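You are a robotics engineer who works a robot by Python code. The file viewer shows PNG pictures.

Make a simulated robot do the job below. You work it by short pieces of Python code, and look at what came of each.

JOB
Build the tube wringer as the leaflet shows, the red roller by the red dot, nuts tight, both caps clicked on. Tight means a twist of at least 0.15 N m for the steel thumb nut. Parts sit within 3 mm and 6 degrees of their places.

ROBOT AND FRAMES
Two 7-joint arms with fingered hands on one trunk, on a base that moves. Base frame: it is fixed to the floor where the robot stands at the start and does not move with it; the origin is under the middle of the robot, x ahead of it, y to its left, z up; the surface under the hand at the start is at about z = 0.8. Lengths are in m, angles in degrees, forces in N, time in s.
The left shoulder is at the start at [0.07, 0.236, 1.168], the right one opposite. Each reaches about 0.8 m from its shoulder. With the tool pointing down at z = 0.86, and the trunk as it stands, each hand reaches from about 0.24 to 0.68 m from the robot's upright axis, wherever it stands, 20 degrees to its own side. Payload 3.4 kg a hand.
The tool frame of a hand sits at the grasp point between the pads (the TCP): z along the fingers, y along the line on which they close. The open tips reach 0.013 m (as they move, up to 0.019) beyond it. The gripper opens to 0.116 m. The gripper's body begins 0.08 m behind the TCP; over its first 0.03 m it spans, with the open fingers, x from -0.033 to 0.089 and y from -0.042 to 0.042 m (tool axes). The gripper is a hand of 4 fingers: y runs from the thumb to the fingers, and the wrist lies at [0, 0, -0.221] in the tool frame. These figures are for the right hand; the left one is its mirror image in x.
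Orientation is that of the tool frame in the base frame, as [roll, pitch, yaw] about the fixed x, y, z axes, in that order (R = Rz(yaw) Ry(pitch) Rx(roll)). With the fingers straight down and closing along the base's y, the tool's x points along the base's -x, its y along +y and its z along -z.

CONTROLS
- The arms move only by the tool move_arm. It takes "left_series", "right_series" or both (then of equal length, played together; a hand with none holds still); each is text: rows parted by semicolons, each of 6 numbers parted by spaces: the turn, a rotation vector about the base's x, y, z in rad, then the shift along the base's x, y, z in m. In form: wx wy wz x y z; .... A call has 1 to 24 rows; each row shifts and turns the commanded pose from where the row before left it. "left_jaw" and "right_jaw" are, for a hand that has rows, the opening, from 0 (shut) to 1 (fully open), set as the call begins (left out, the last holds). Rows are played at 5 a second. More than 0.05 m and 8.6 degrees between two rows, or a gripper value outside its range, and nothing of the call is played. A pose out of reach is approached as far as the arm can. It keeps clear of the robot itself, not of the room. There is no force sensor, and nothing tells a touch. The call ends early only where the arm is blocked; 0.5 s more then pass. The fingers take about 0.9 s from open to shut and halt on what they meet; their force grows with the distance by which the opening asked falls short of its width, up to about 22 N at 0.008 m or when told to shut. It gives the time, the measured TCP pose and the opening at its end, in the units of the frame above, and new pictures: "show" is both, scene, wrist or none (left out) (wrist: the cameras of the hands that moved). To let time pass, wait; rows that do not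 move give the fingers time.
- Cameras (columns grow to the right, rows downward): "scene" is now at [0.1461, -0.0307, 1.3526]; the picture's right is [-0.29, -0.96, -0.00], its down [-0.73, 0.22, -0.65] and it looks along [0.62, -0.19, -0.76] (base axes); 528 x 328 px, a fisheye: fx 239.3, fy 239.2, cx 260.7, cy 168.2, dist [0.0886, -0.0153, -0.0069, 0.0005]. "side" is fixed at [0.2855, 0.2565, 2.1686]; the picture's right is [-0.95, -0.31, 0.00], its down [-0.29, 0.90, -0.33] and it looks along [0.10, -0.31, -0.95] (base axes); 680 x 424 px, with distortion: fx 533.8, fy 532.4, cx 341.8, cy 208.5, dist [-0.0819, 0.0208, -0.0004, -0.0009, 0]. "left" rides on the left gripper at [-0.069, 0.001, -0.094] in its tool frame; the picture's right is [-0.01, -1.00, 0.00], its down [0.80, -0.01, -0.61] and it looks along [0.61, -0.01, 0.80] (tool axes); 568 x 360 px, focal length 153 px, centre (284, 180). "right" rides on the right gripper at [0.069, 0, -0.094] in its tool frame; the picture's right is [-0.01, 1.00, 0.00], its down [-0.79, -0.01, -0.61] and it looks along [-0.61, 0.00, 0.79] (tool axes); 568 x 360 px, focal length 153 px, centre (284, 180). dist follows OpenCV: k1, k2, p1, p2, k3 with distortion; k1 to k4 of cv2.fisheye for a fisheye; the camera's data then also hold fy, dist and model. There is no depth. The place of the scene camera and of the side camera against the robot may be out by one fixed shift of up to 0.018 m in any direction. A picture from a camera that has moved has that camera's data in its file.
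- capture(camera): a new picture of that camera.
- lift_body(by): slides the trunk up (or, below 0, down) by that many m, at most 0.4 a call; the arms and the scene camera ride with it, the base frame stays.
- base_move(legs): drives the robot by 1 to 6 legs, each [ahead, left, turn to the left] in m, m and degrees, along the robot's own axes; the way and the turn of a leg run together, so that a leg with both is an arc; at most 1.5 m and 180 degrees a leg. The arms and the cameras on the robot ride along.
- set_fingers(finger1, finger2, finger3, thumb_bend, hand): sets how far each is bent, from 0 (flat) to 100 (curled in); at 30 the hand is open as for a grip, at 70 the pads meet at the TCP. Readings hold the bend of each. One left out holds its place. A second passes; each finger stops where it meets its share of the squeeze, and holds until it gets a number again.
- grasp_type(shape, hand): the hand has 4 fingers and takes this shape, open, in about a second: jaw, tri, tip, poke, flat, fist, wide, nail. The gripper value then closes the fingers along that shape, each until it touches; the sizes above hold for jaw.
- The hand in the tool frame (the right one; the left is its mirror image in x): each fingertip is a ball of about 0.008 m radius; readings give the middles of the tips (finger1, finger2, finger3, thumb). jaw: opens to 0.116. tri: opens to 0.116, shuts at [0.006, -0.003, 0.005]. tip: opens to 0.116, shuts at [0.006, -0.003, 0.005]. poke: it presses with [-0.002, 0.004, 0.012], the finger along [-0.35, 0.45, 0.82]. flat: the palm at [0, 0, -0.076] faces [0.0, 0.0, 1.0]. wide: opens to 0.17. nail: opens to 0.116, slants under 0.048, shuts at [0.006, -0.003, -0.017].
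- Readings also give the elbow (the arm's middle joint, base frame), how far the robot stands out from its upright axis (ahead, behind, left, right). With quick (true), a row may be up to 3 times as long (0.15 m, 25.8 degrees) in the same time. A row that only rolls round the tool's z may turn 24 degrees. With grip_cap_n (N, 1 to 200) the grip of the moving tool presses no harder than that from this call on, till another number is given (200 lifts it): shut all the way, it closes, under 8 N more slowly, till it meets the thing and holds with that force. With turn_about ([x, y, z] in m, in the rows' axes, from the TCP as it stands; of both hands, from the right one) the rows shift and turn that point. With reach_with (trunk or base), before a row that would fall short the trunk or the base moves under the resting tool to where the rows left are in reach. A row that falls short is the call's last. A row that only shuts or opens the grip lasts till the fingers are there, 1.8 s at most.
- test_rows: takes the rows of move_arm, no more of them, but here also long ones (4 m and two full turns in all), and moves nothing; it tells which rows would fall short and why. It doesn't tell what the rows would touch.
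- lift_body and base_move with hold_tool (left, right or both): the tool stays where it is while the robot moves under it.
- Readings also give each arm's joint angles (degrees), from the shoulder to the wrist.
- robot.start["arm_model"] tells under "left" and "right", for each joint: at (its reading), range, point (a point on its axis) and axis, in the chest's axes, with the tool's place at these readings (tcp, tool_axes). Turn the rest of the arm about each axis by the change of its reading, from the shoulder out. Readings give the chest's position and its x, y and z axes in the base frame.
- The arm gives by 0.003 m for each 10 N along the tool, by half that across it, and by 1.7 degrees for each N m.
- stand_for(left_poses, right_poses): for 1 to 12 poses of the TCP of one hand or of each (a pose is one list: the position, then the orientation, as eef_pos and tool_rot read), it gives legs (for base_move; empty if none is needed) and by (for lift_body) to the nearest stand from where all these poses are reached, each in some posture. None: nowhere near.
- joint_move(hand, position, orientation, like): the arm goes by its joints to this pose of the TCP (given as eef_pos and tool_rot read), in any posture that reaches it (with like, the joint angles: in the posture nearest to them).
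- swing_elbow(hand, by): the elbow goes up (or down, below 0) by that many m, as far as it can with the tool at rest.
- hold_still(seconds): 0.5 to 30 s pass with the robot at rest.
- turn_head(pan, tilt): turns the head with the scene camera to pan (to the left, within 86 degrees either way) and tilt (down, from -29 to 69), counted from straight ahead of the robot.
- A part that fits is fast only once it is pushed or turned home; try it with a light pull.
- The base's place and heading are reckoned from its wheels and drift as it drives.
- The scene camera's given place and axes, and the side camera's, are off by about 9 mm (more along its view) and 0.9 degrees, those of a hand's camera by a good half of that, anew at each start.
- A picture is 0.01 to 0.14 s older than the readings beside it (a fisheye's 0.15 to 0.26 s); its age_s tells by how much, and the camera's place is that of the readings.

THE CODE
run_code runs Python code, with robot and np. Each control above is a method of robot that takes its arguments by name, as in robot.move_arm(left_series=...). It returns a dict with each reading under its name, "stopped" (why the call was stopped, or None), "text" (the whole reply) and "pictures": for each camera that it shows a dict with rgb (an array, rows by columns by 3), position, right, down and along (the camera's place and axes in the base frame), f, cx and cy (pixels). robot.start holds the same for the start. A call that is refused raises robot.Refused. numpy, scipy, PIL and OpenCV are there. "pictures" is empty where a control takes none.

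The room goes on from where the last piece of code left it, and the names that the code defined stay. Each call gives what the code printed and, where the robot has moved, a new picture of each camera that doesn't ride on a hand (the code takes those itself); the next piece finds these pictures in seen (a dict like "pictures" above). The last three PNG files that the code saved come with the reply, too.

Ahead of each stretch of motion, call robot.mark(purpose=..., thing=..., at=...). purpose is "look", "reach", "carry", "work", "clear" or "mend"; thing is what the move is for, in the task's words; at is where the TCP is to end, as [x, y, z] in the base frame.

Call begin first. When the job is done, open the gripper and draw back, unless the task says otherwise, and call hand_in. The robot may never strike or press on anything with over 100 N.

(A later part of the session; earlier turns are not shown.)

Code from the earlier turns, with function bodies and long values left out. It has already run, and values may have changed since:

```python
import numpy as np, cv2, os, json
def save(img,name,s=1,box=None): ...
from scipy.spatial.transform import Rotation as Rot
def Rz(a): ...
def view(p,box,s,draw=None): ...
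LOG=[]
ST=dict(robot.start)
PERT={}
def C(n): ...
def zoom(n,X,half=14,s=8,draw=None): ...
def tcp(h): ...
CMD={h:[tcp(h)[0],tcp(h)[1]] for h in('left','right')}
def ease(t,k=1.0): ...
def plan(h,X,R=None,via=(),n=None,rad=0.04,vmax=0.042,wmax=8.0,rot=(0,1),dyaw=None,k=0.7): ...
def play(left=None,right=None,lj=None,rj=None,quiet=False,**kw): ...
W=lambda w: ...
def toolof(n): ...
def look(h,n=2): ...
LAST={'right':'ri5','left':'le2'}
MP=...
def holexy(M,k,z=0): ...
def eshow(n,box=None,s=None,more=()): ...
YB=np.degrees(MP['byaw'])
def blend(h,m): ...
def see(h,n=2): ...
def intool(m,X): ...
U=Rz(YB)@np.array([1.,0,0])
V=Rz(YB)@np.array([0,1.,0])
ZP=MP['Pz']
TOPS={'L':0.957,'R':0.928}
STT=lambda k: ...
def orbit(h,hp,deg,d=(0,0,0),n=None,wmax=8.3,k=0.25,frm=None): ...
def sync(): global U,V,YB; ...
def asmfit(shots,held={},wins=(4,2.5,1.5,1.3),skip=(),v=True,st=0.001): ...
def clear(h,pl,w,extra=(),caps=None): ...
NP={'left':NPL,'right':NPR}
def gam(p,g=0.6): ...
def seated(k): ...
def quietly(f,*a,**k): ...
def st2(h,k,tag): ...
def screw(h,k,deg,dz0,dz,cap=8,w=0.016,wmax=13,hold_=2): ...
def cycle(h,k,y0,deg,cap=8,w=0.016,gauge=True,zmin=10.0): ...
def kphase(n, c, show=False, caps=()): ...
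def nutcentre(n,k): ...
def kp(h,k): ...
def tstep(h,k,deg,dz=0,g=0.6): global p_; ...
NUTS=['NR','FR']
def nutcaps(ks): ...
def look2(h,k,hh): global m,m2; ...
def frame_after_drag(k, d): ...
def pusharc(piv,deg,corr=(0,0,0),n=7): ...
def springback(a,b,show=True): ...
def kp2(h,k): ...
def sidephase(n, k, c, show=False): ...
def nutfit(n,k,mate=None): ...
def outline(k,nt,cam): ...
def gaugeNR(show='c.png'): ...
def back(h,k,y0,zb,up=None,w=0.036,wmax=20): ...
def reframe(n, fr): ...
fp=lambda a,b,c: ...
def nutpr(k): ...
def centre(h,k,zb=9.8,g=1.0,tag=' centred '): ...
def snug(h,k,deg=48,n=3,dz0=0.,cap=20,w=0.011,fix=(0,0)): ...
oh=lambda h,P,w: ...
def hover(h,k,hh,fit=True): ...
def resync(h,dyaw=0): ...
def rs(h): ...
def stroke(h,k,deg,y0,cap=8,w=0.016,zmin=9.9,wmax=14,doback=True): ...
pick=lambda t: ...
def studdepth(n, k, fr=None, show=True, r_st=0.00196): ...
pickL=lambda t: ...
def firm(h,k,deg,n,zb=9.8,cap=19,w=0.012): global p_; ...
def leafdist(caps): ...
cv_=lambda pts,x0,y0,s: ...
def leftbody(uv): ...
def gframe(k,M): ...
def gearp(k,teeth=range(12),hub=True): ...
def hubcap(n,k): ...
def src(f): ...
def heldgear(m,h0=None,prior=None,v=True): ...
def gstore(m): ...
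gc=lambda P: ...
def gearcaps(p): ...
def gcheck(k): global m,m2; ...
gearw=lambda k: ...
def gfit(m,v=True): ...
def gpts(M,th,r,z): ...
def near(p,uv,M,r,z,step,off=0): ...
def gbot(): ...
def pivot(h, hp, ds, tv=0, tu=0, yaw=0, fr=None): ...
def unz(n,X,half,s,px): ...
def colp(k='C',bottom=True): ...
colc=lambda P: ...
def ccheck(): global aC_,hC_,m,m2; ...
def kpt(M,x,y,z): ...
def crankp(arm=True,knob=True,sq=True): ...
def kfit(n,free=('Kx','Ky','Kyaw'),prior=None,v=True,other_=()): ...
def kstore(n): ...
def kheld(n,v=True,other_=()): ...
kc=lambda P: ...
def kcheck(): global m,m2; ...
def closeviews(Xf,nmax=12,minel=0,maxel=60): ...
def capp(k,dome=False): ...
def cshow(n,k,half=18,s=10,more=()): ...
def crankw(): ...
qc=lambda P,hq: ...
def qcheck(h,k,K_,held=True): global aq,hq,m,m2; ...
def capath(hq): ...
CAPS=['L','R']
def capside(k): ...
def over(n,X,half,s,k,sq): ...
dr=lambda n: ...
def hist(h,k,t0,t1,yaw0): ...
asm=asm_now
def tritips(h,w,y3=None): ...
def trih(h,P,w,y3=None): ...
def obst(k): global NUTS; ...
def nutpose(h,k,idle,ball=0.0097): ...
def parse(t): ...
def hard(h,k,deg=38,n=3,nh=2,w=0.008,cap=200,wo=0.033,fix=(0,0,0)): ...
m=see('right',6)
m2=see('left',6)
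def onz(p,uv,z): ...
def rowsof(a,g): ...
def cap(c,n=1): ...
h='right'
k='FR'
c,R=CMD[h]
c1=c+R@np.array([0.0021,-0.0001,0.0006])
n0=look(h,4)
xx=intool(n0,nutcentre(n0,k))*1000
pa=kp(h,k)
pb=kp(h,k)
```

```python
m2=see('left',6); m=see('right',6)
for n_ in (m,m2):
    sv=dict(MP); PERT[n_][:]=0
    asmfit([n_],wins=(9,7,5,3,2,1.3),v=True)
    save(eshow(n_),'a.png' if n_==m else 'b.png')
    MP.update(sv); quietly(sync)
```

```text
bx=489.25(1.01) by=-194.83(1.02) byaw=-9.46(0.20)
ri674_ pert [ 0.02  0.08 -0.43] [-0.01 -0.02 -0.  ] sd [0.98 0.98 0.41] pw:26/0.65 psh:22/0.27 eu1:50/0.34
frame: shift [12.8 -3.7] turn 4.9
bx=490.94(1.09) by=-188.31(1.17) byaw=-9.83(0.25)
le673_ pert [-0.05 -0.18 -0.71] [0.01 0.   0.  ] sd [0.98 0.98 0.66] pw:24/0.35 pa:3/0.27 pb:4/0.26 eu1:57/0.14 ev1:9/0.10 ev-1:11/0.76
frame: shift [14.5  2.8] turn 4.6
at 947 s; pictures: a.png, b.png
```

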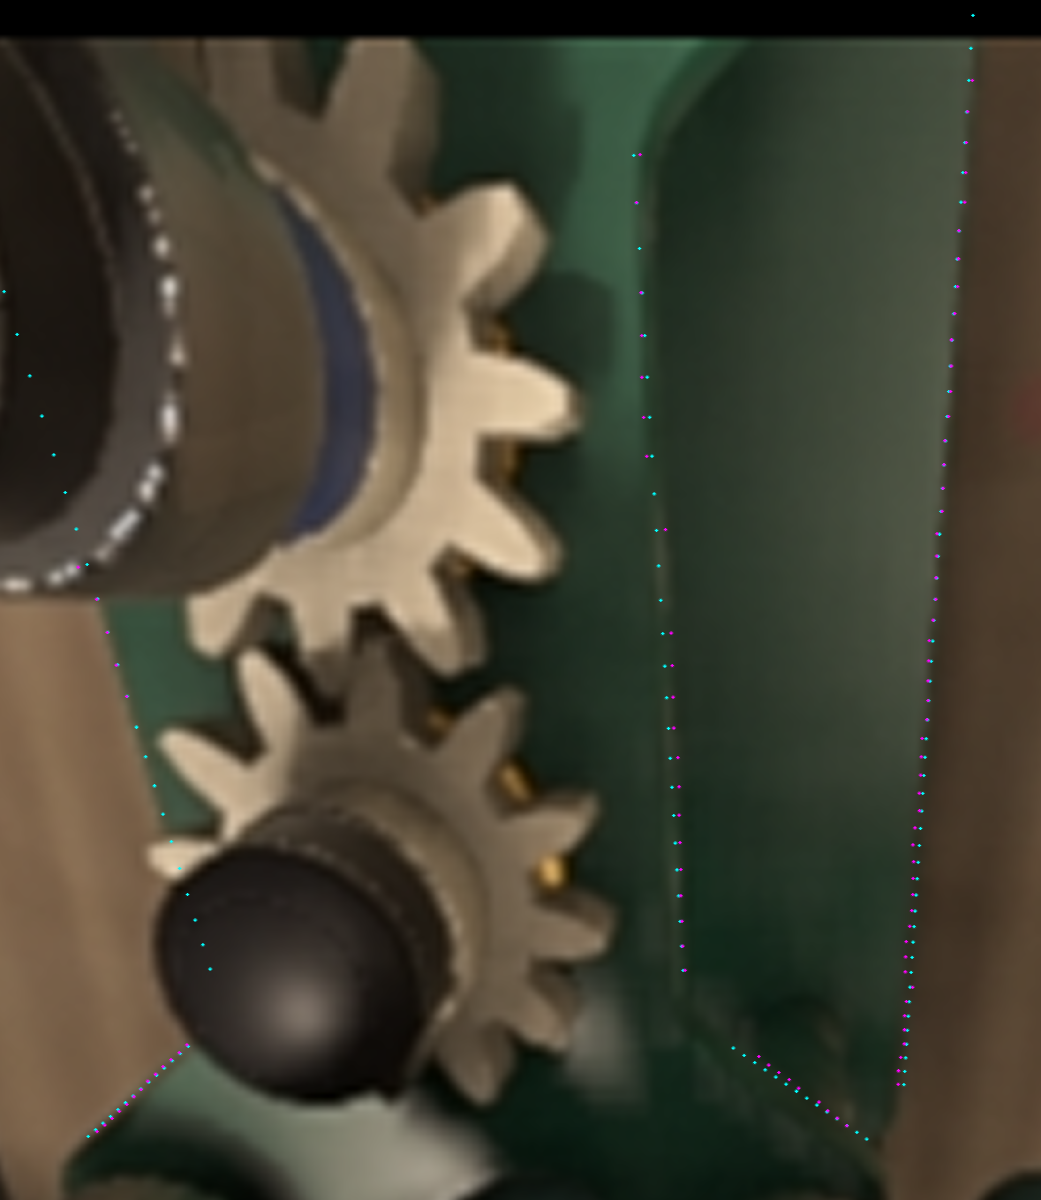

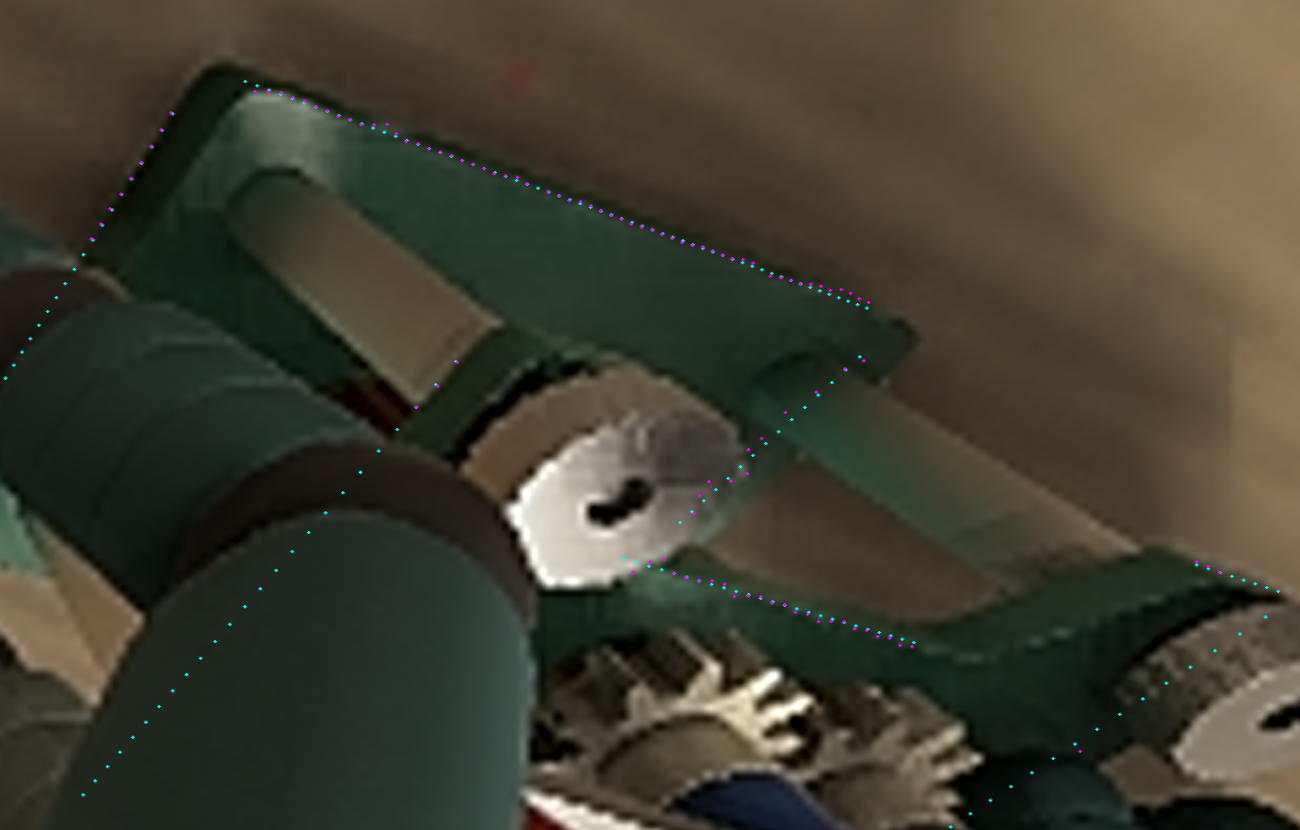

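```python
h='right';k='FR'
MP['by']=-0.1940; sync()
n_=see(h,6); LAST[h]=n_; xx=intool(n_,nutcentre(n_,k))*1000; print(xx.round(1))
rs(h); c,R=CMD[h]
t_,R_=toolof(n_)
# shift so that the nut comes to (18.4, 0), then turn back about it
sh=R@np.array([xx[0]-18.4,xx[1],xx[2]-2.0])/1000
hp=np.array([0.0184,0,0.0048])
P0=c+R@hp; Nn=7; pl=[]
for i_ in range(1,Nn+1):
    s_=ease(i_/Nn,0.25); s2=ease(min(1,i_/4),0.25); Rn=Rz(45*s_)@R; pl.append((P0+sh*s2-Rn@hp,Rn))
print(clear(h,pl,0.033,caps=asm()), clear(h,pl,0.033,caps=obst(k)))
robot.mark(purpose='reach',thing='thumb nut',at=[float(v) for v in pl[-1][0].round(4)])
r=play(right=pl,quiet=True)
rs(h); n0=see(h,6); LAST[h]=n0; pa=kp(h,k)
save(zoom(gam(C(n0)),STT(k),60,6),'a.png')
```

```text
frame: shift [13.2 -2.9] turn 5.0
[ 9.3 -0.1  1.5]
[3, 3, 3, 2, 2, 2, 2] [15, 18, 20, 23, 25, 28, 30]
["right joints allow a turn about the tool's z of: [330.0, -10.0]"]
   phase rel frame 5.8 [(11.5, 0.11, 160), (11.0, 0.11, 39), (11.4, 0.11, 199)] nut in tool [18.2 -0.6  1.6]
at 949 s; pictures: scene, side, a.png
```

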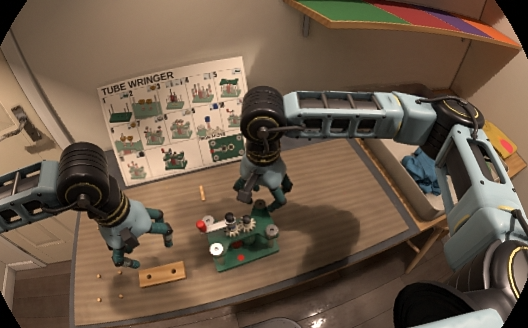

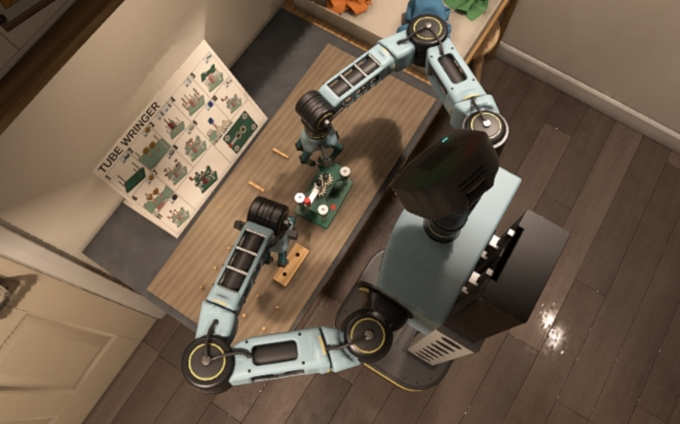

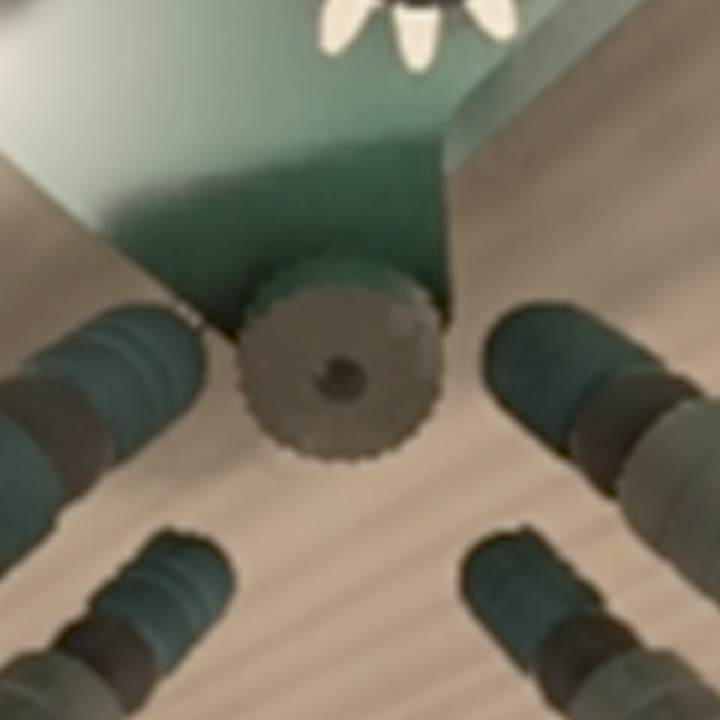

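```python
c,R=CMD[h]; hp=np.array([0.0185,-0.0003,0.0048]); P0=c+R@hp
pl=[(P0-(Rz(-a_)@R)@hp,Rz(-a_)@R) for a_ in (2,5,21,37,52)]
robot.mark(purpose='work',thing='thumb nut',at=[float(v) for v in pl[-1][0].round(4)])
t_a=ST['time']
r=quietly(play,right=pl,rj=W(0.008),grip_cap_n=200,quick=True,quiet=True)
p0,R0=tcp(h); F=np.array(ST[h+'_fingertips'])*1000; c,R=CMD[h]; t0=ST['time']; st_=r['stopped']
if not st_: quietly(play,right=[(c,R)]*2,rj=W(0.036),quiet=True)
p1,R1=tcp(h)
print('held t=%.1f..%.1f: lag deg'%(t_a,t0),np.degrees(Rot.from_matrix(R0@R.T).as_rotvec()).round(2),'off',((p0-c)*1000).round(1),'x',F[:,0].round(1),'y',F[:,1].round(1),'z',F[:,2].round(1),st_)
print('open: lag',np.degrees(Rot.from_matrix(R1@R.T).as_rotvec()).round(2),'off',((p1-c)*1000).round(1))
rs(h); m=see(h,6); asmfit([m],wins=(9,7,5,3,2,1.3),v=True); LAST[h]=m; pb=kp(h,k); print('moved mod 15',(5.7-pb+2)%15-2)
save(np.hstack([zoom(gam(C(n0)),STT(k),32,9),zoom(gam(C(LAST[h])),STT(k),32,9)]),'a.png'); save(eshow(m),'b.png')
```

```text
held t=948.5..950.1: lag deg [ 0.39 -0.11  0.3 ] off [2.  5.4 2.5] x [ 18.8 -18.6 -19.3  19.4] y [ 6.   3.  -4.7 -6.5] z [-0.3  0.6 -0.9  0.1] None
open: lag [0.12 0.07 0.5 ] off [-1.  -0.6  1.8]
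bx=489.07(1.05) by=-199.58(1.06) byaw=-9.97(0.38)
ri677_ pert [0.02 0.22 0.11] [-0. -0. -0.] sd [0.98 0.98 0.61] pw:7/0.90 pb:3/0.30 psh:7/0.13 eu1:12/0.33
frame: shift [12.6 -8.5] turn 4.4
   phase rel frame 14.1 [(4.1, 0.2, 63)] nut in tool [19.1  0.6  3.2]
moved mod 15 6.626389401799532
at 951 s; pictures: scene, side, a.png, b.png
```

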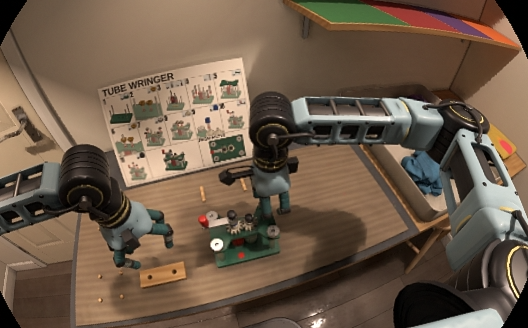

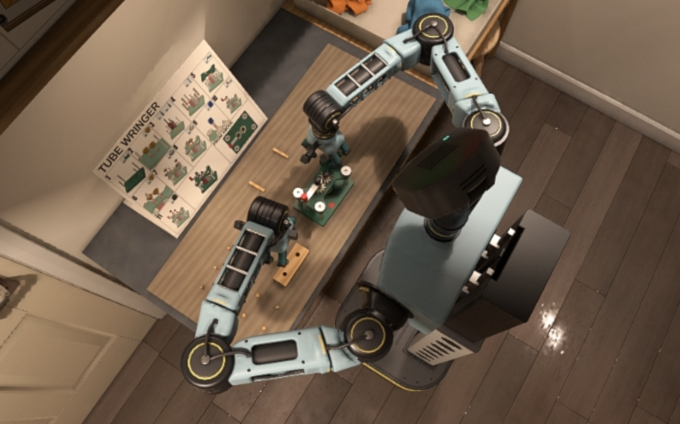

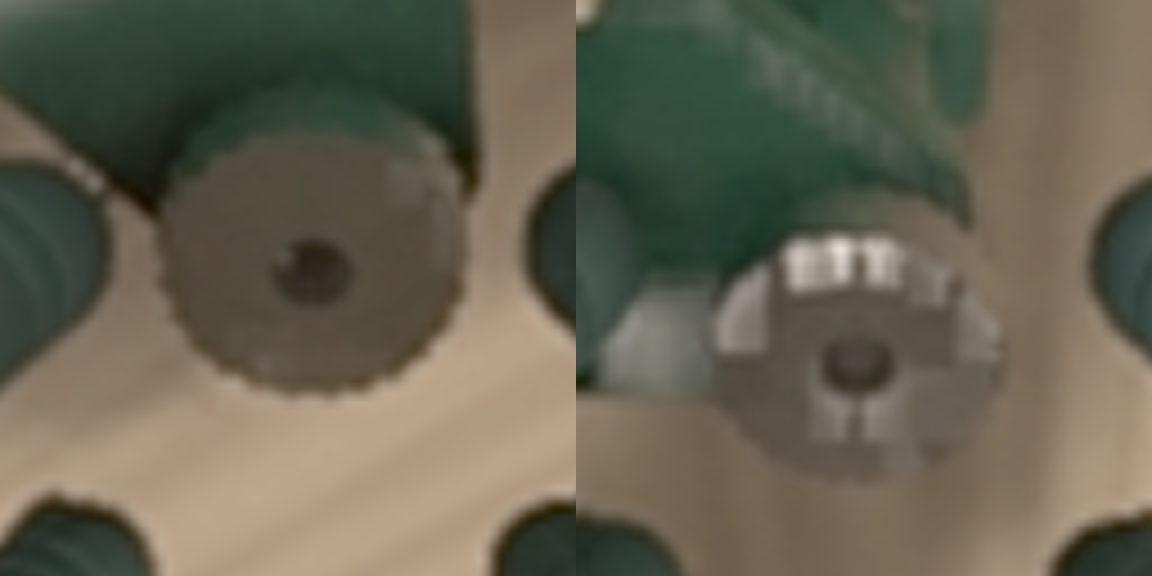

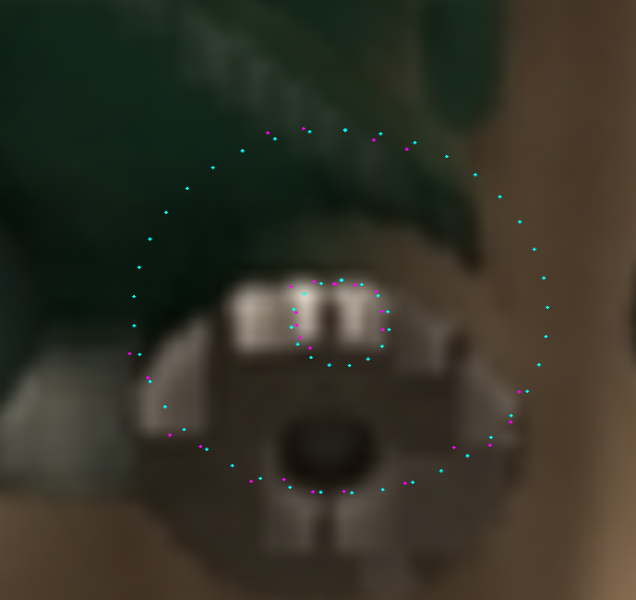

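```python
m=see('right',6); m2=see('left',6)
save(view(C(m),(60,0,508,280),2.5),'a.png')
save(view(C(m2),(330,100,568,300),5),'b.png')
```

```text
at 951 s; pictures: a.png, b.png
```

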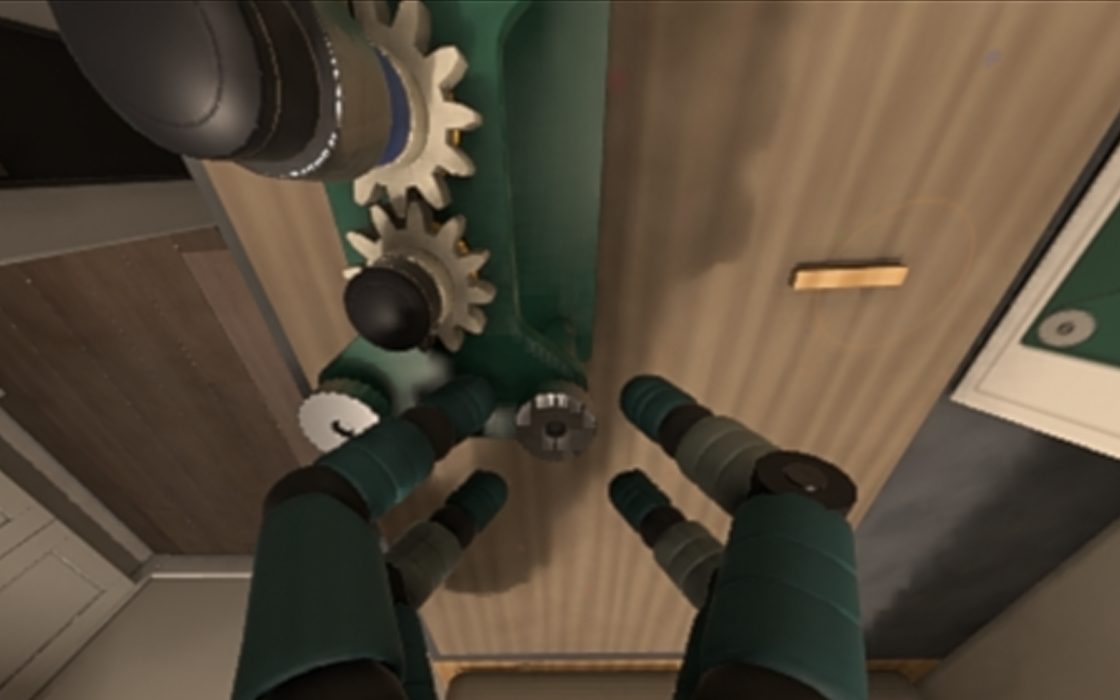

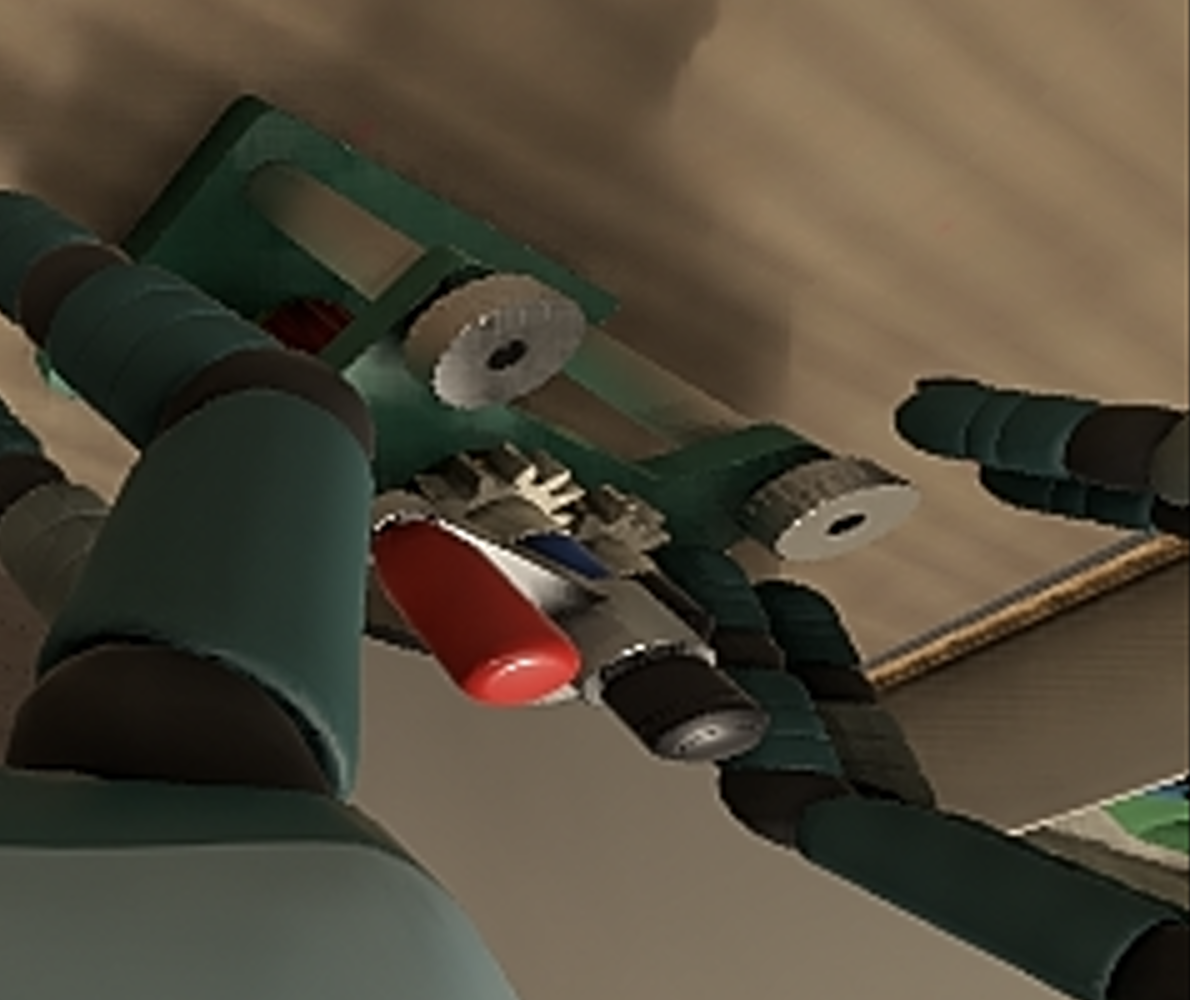

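```python
zt=ZP+MP['nt']
def px(u,v): return np.array([[60+(u+.5)/2.5-.5,(v+.5)/2.5-.5]])
a_=onz(C(m),px(556,428),zt); b_=onz(C(m),px(343,427),zt)
print(a_,b_,np.linalg.norm(a_-b_))
yw=np.arctan2(*(a_-b_)[1::-1]); ctr=(a_+b_)/2+Rz(np.degrees(yw))@np.array([0,0.058,0])
print(np.degrees(yw),ctr)
MP['bx'],MP['by'],MP['byaw']=float(ctr[0]),float(ctr[1]),float(yw); sync()
PERT[m][:]=0; m=blend('right',m)
asmfit([m,m2],wins=(5,3,2,1.3),v=True)
save(eshow(m),'a.png'); save(eshow(m2),'b.png')
LAST['right']=m; pb=kp('right','FR'); print('moved',(5.7-pb+2)%15-2)
```

```text
[ 0.5093 -0.267   0.9104] [ 0.4468 -0.2491  0.9104] 0.0650167303607684
-16.042401911571098 [ 0.4941 -0.2023  0.9104]
frame: shift [ 17.6 -11.2] turn -1.6
bx=493.01(0.75) by=-203.00(0.77) byaw=-15.91(0.17)
ri678_ pert [0.04 0.44 0.07] [ 0.01 -0.01 -0.01] sd [0.74 0.76 0.34] pw:18/0.65 pb:4/0.53 psh:17/0.25 eu1:51/0.15
le679_ pert [ 0.   -0.41 -1.23] [ 0.05 -0.    0.01] sd [0.75 0.77 0.52] pw:22/0.19 pb:4/0.21 psh:13/0.19 eu1:60/0.16 ev1:14/0.05 ev-1:3/0.46
frame: shift [ 16.5 -11.9] turn -1.5
   phase rel frame 6.0 [(4.6, 0.07, 63), (5.4, 0.15, 53), (5.1, 0.11, 116)] nut in tool [ 9.4 -0.5  3.1]
moved -0.306324517677921
at 951 s; pictures: a.png, b.png
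```

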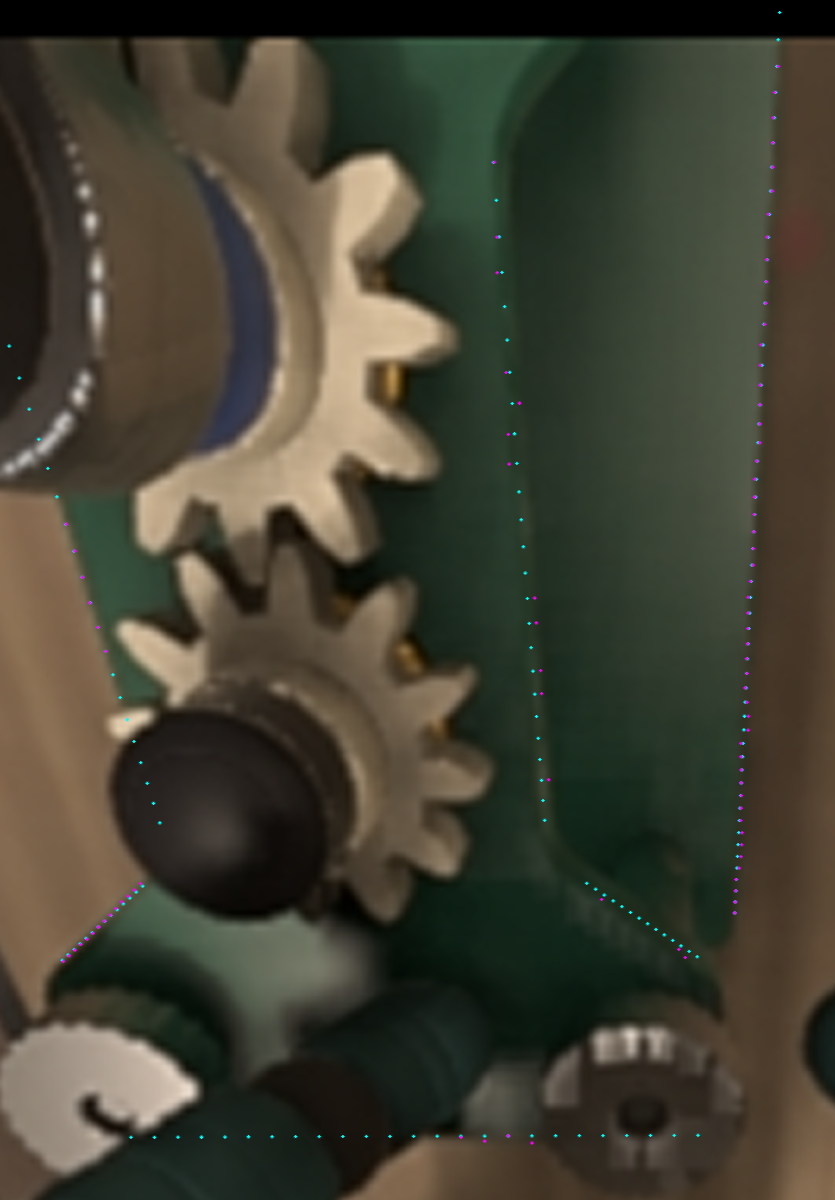

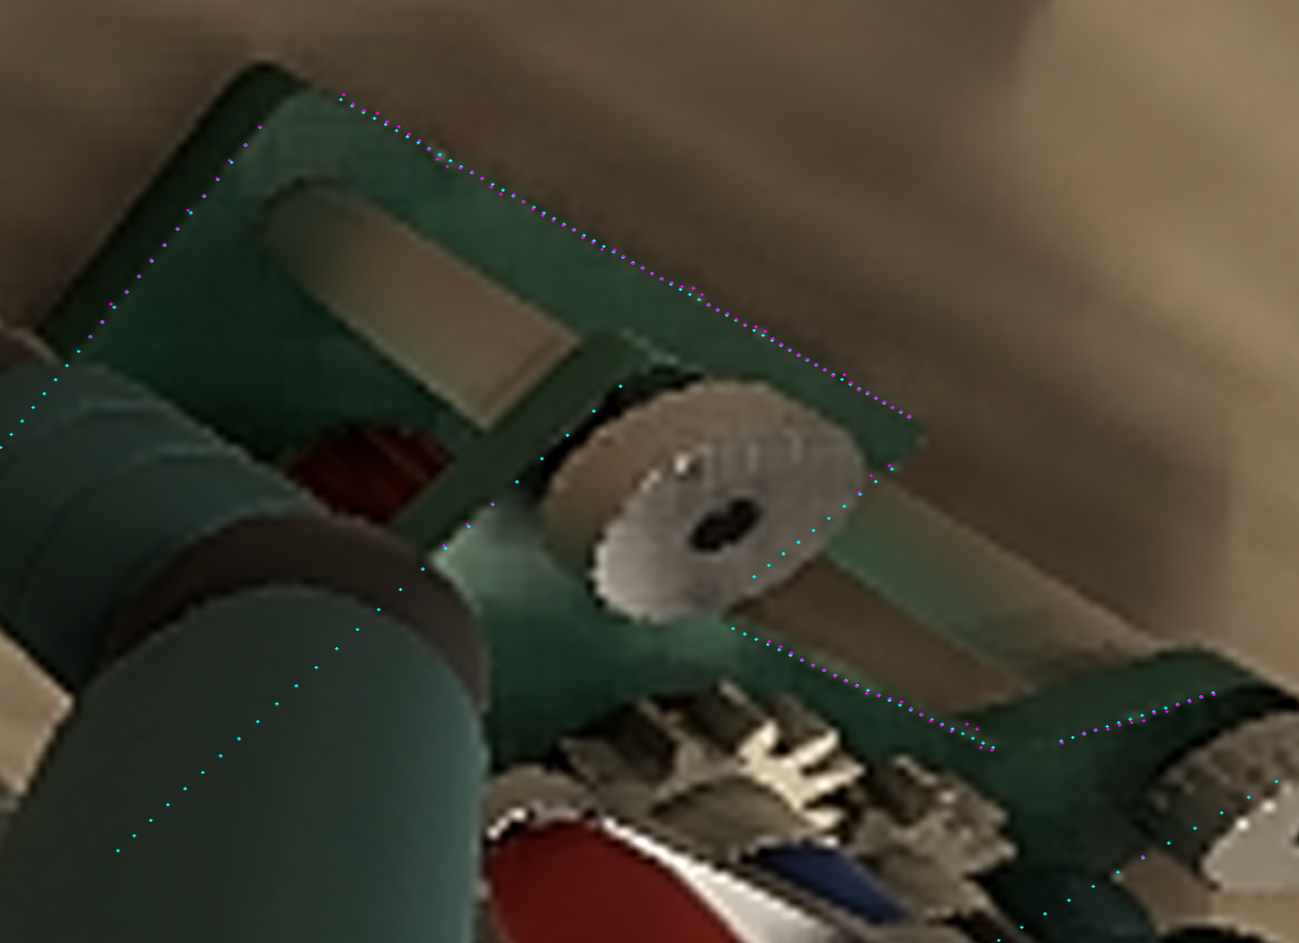

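```python
h='right'; rs('right'); rs('left')
c,R=CMD[h]
p1=c+np.array([0,0,0.065])
pl=plan(h,p1,n=4)
print(clear(h,pl,0.036,caps=asm()))
endR=np.array([0.50,-0.37,1.02]); endL=np.array([0.50,0.07,1.01])
robot.mark(purpose='clear',thing='tube wringer',at=[float(v) for v in endR])
r=play(right=pl,quiet=True)
m=see('right',6); m2=see('left',6)
asmfit([m,m2],wins=(5,3,2,1.3),v=True)
save(view(C(m),(130,0,438,220),4),'a.png')
save(view(C(m2),(380,110,530,270),7),'b.png')
```

```text
[11, 18, 30, 39]
["right joints allow a turn about the tool's z of: [270.0, -60.0]"]
bx=493.35(0.75) by=-203.37(0.77) byaw=-16.08(0.12)
ri680_ pert [-0.21  0.7  -0.12] [ 0.02 -0.02 -0.  ] sd [0.74 0.76 0.43] pw:17/0.63 pb:13/0.10 psh:50/0.15 eu1:55/0.21
le681_ pert [ 0.19 -0.69 -1.17] [ 0.04 -0.02  0.01] sd [0.75 0.77 0.51] pw:23/0.24 pb:6/0.08 psh:14/0.36 eu1:60/0.15 ev1:14/0.15 ev-1:3/0.70
frame: shift [ 16.9 -12.2] turn -1.7
at 953 s; pictures: scene, side, a.png, b.png
```

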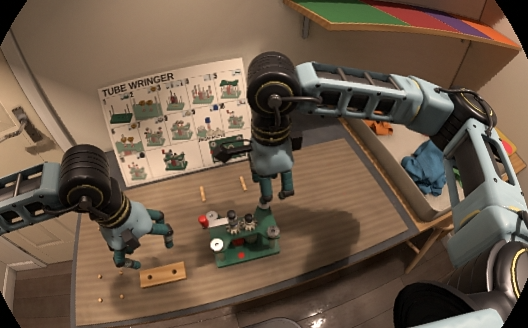

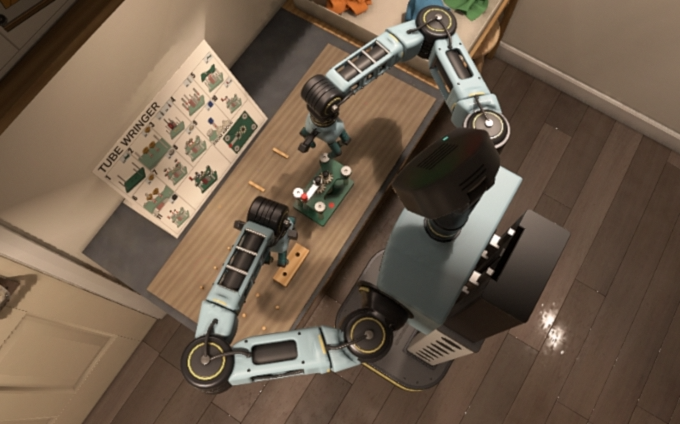

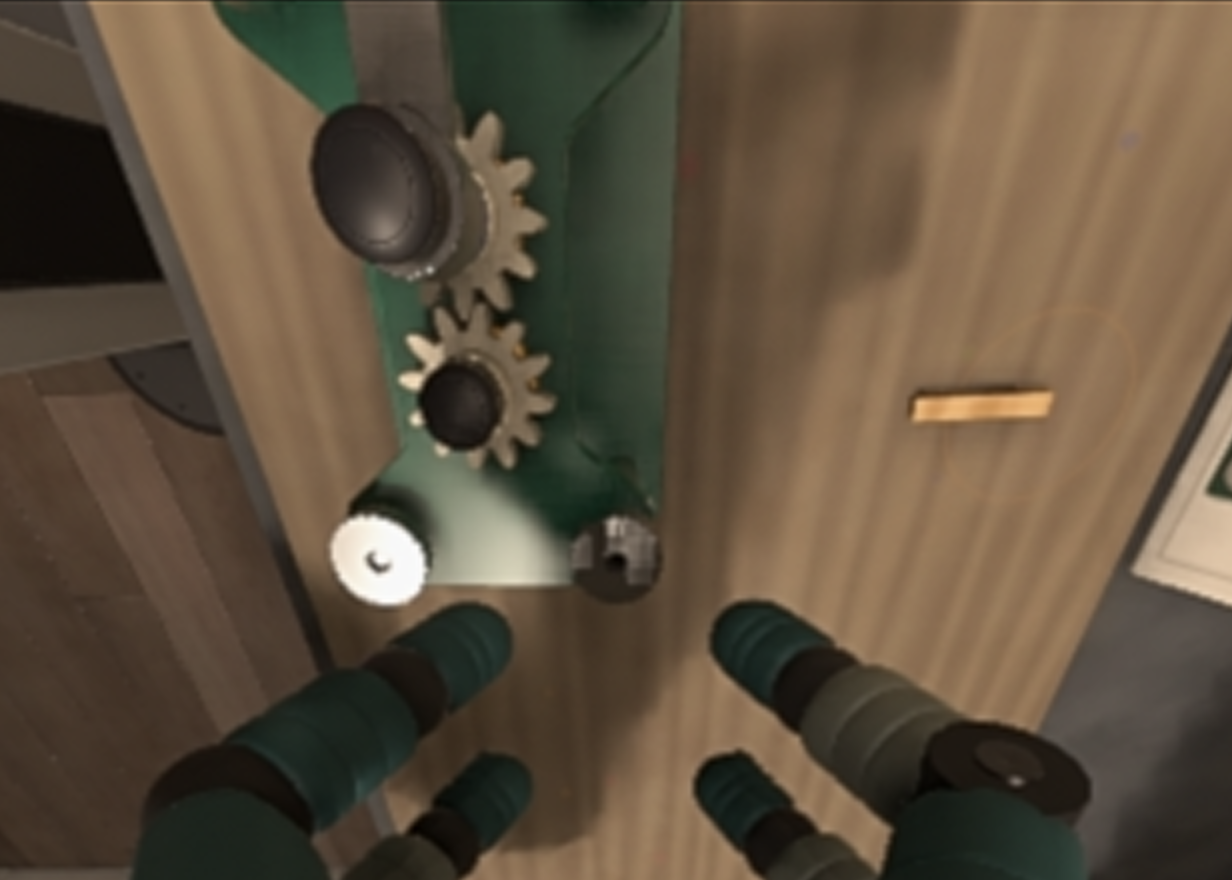

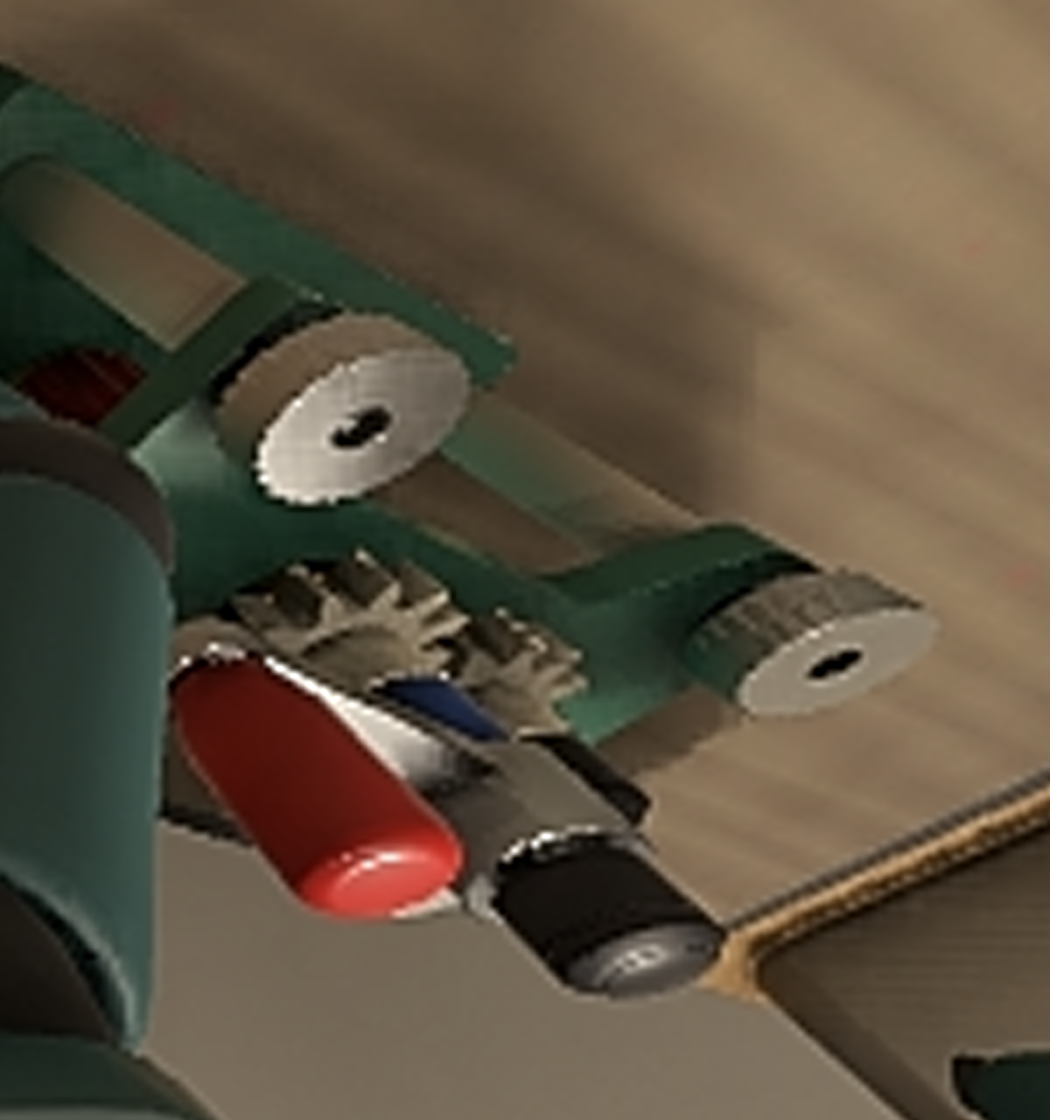

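```python
def px2(u,v): return np.array([[130+(u+.5)/4-.5,(v+.5)/4-.5]])
for e in (((346,3),(354,98)),((441,3),(453,98))):
    q=[onz(C(m),px2(*uv),0.938) for uv in e]; d_=q[0]-q[1]
    print('crank edge dir rel frame %.1f'%(np.degrees(np.arctan2(d_[1],d_[0]))-YB), [((np.array([(x_-[MP['bx'],MP['by'],0])@U,(x_-[MP['bx'],MP['by'],0])@V]))*1000).round(1) for x_ in q])
def circ(c_,r_): 
    a=np.linspace(0,2*np.pi,36); return c_+np.stack([r_*np.cos(a),r_*np.sin(a),0*a],1)
dr=[(circ(np.r_[holexy(MP,kk)[:2],TOPS[kk]-0.002],0.009),(0,255,255)) for kk in CAPS]
dr+=[(circ(np.r_[STT(kk)[:2],ZP+MP['nt']],0.0126),(255,255,0)) for kk in NUTS]
kn=np.array([MP['bx'],MP['by'],0.965])+V*0.069; dr.append((circ(kn,0.007),(0,255,0)))
print(TOPS)
save(view(C(m),(190,0,330,170),7,dr),'a.png')
save(view(C(m2),(380,110,530,270),7,dr),'b.png')
```

```text
crank edge dir rel frame 82.1 [array([-5.9, 38.5]), array([-7.3, 28.8])]
crank edge dir rel frame 91.1 [array([ 7.8, 38.6]), array([ 8. , 28.9])]
{'L': 0.957, 'R': 0.928}
at 953 s; pictures: a.png, b.png
```

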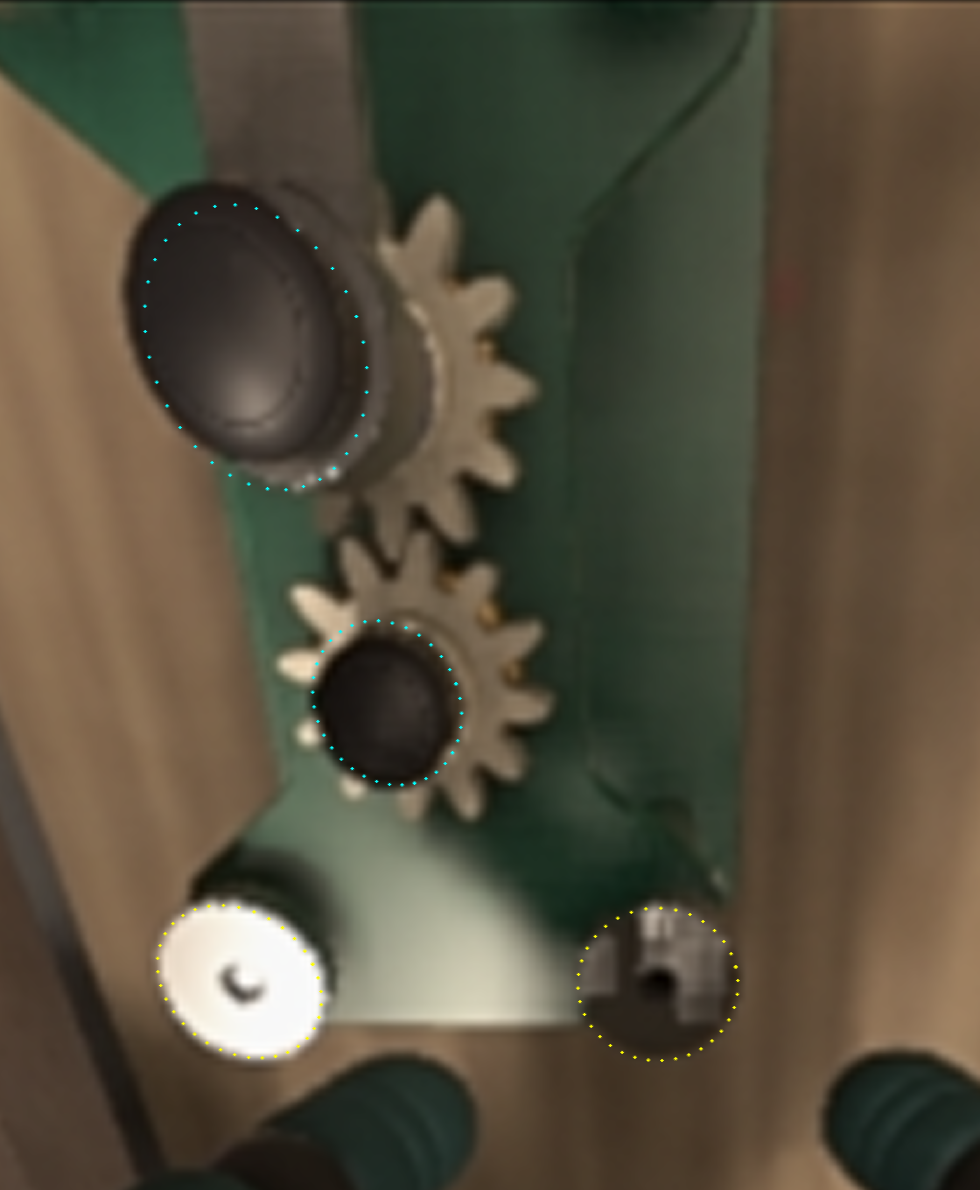

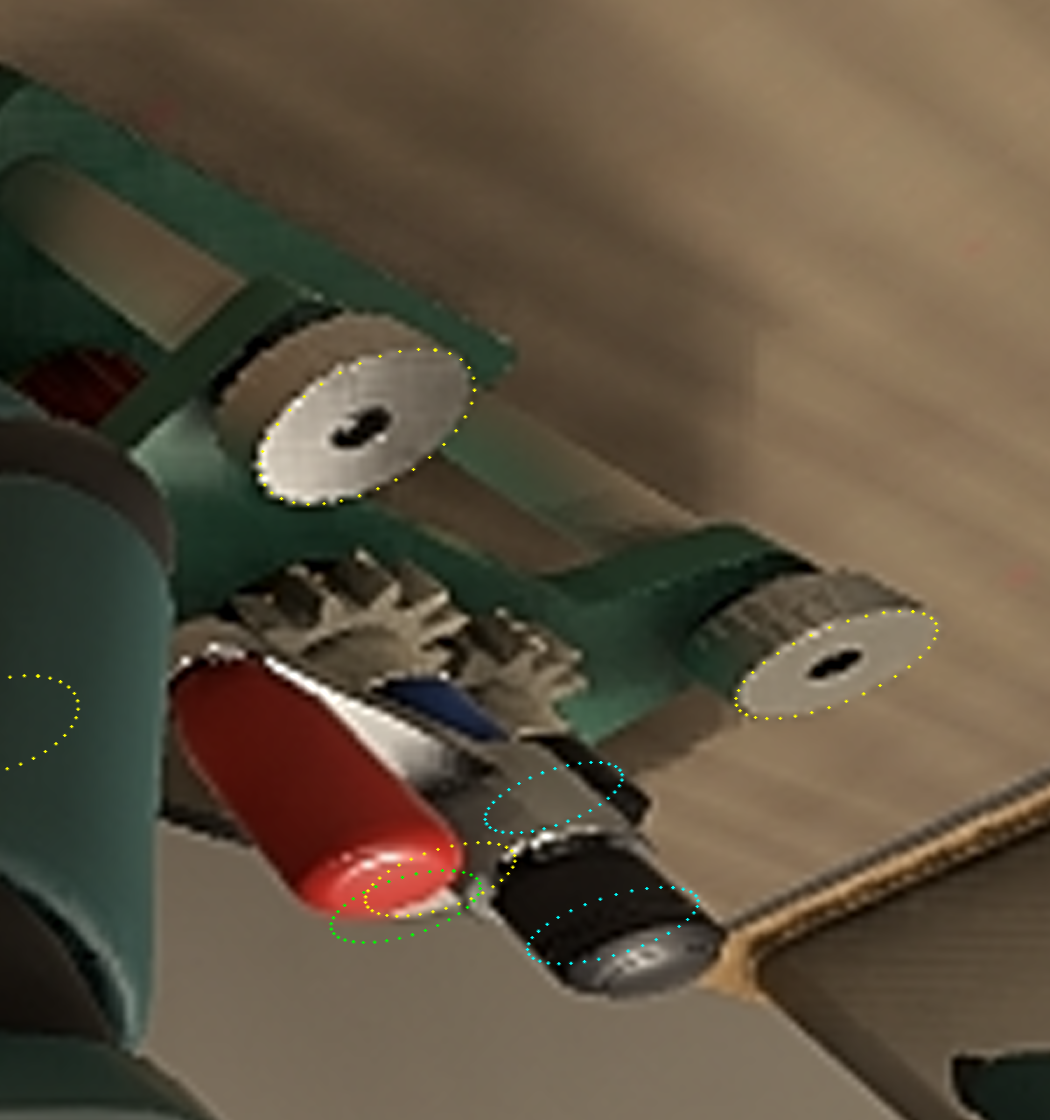

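```python
rs('right'); rs('left')
plR=plan('right',endR); plL=plan('left',endL,n=len(plR))
print(clear('right',plR,0.116,caps=asm()),clear('left',plL,0.116,caps=asm()))
if min(clear('right',plR,0.116,caps=asm())+clear('left',plL,0.116,caps=asm()))>12:
    r=play(right=plR,left=plL,rj=1.0,lj=1.0,grip_cap_n=200)
sc=cap('scene',6); sd=cap('side',6)
save(cv2.resize(sc['rgb'][150:310,120:340],None,fx=5,fy=5,interpolation=cv2.INTER_CUBIC),'a.png')
save(cv2.resize(sd['rgb'][110:330,200:420],None,fx=4,fy=4,interpolation=cv2.INTER_CUBIC),'b.png')
```

```text
[61, 80, 105, 121] [53, 81, 112, 132]
["left joints allow a turn about the tool's z of: [170.0, -170.0]", "right joints allow a turn about the tool's z of: [290.0, -50.0]"]
left t=954.7 [0.5015 0.0718 1.0095] yaw 8.0 err mm [ 1.5  1.8 -0.5] deg [-0.6  0.   0. ] w 0.1155 q [108, 72, -93, 142, -76, 94, 2] chest z 1.1713
right t=954.7 [ 0.4981 -0.37    1.0188] yaw -105.1 err mm [-1.9  0.  -1.2] deg [0.2 0.1 0.5] w 0.1153 q [91, 60, -78, 118, -83, 101, -120] chest z 1.1713
at 955 s; pictures: scene, side, a.png, b.png
```

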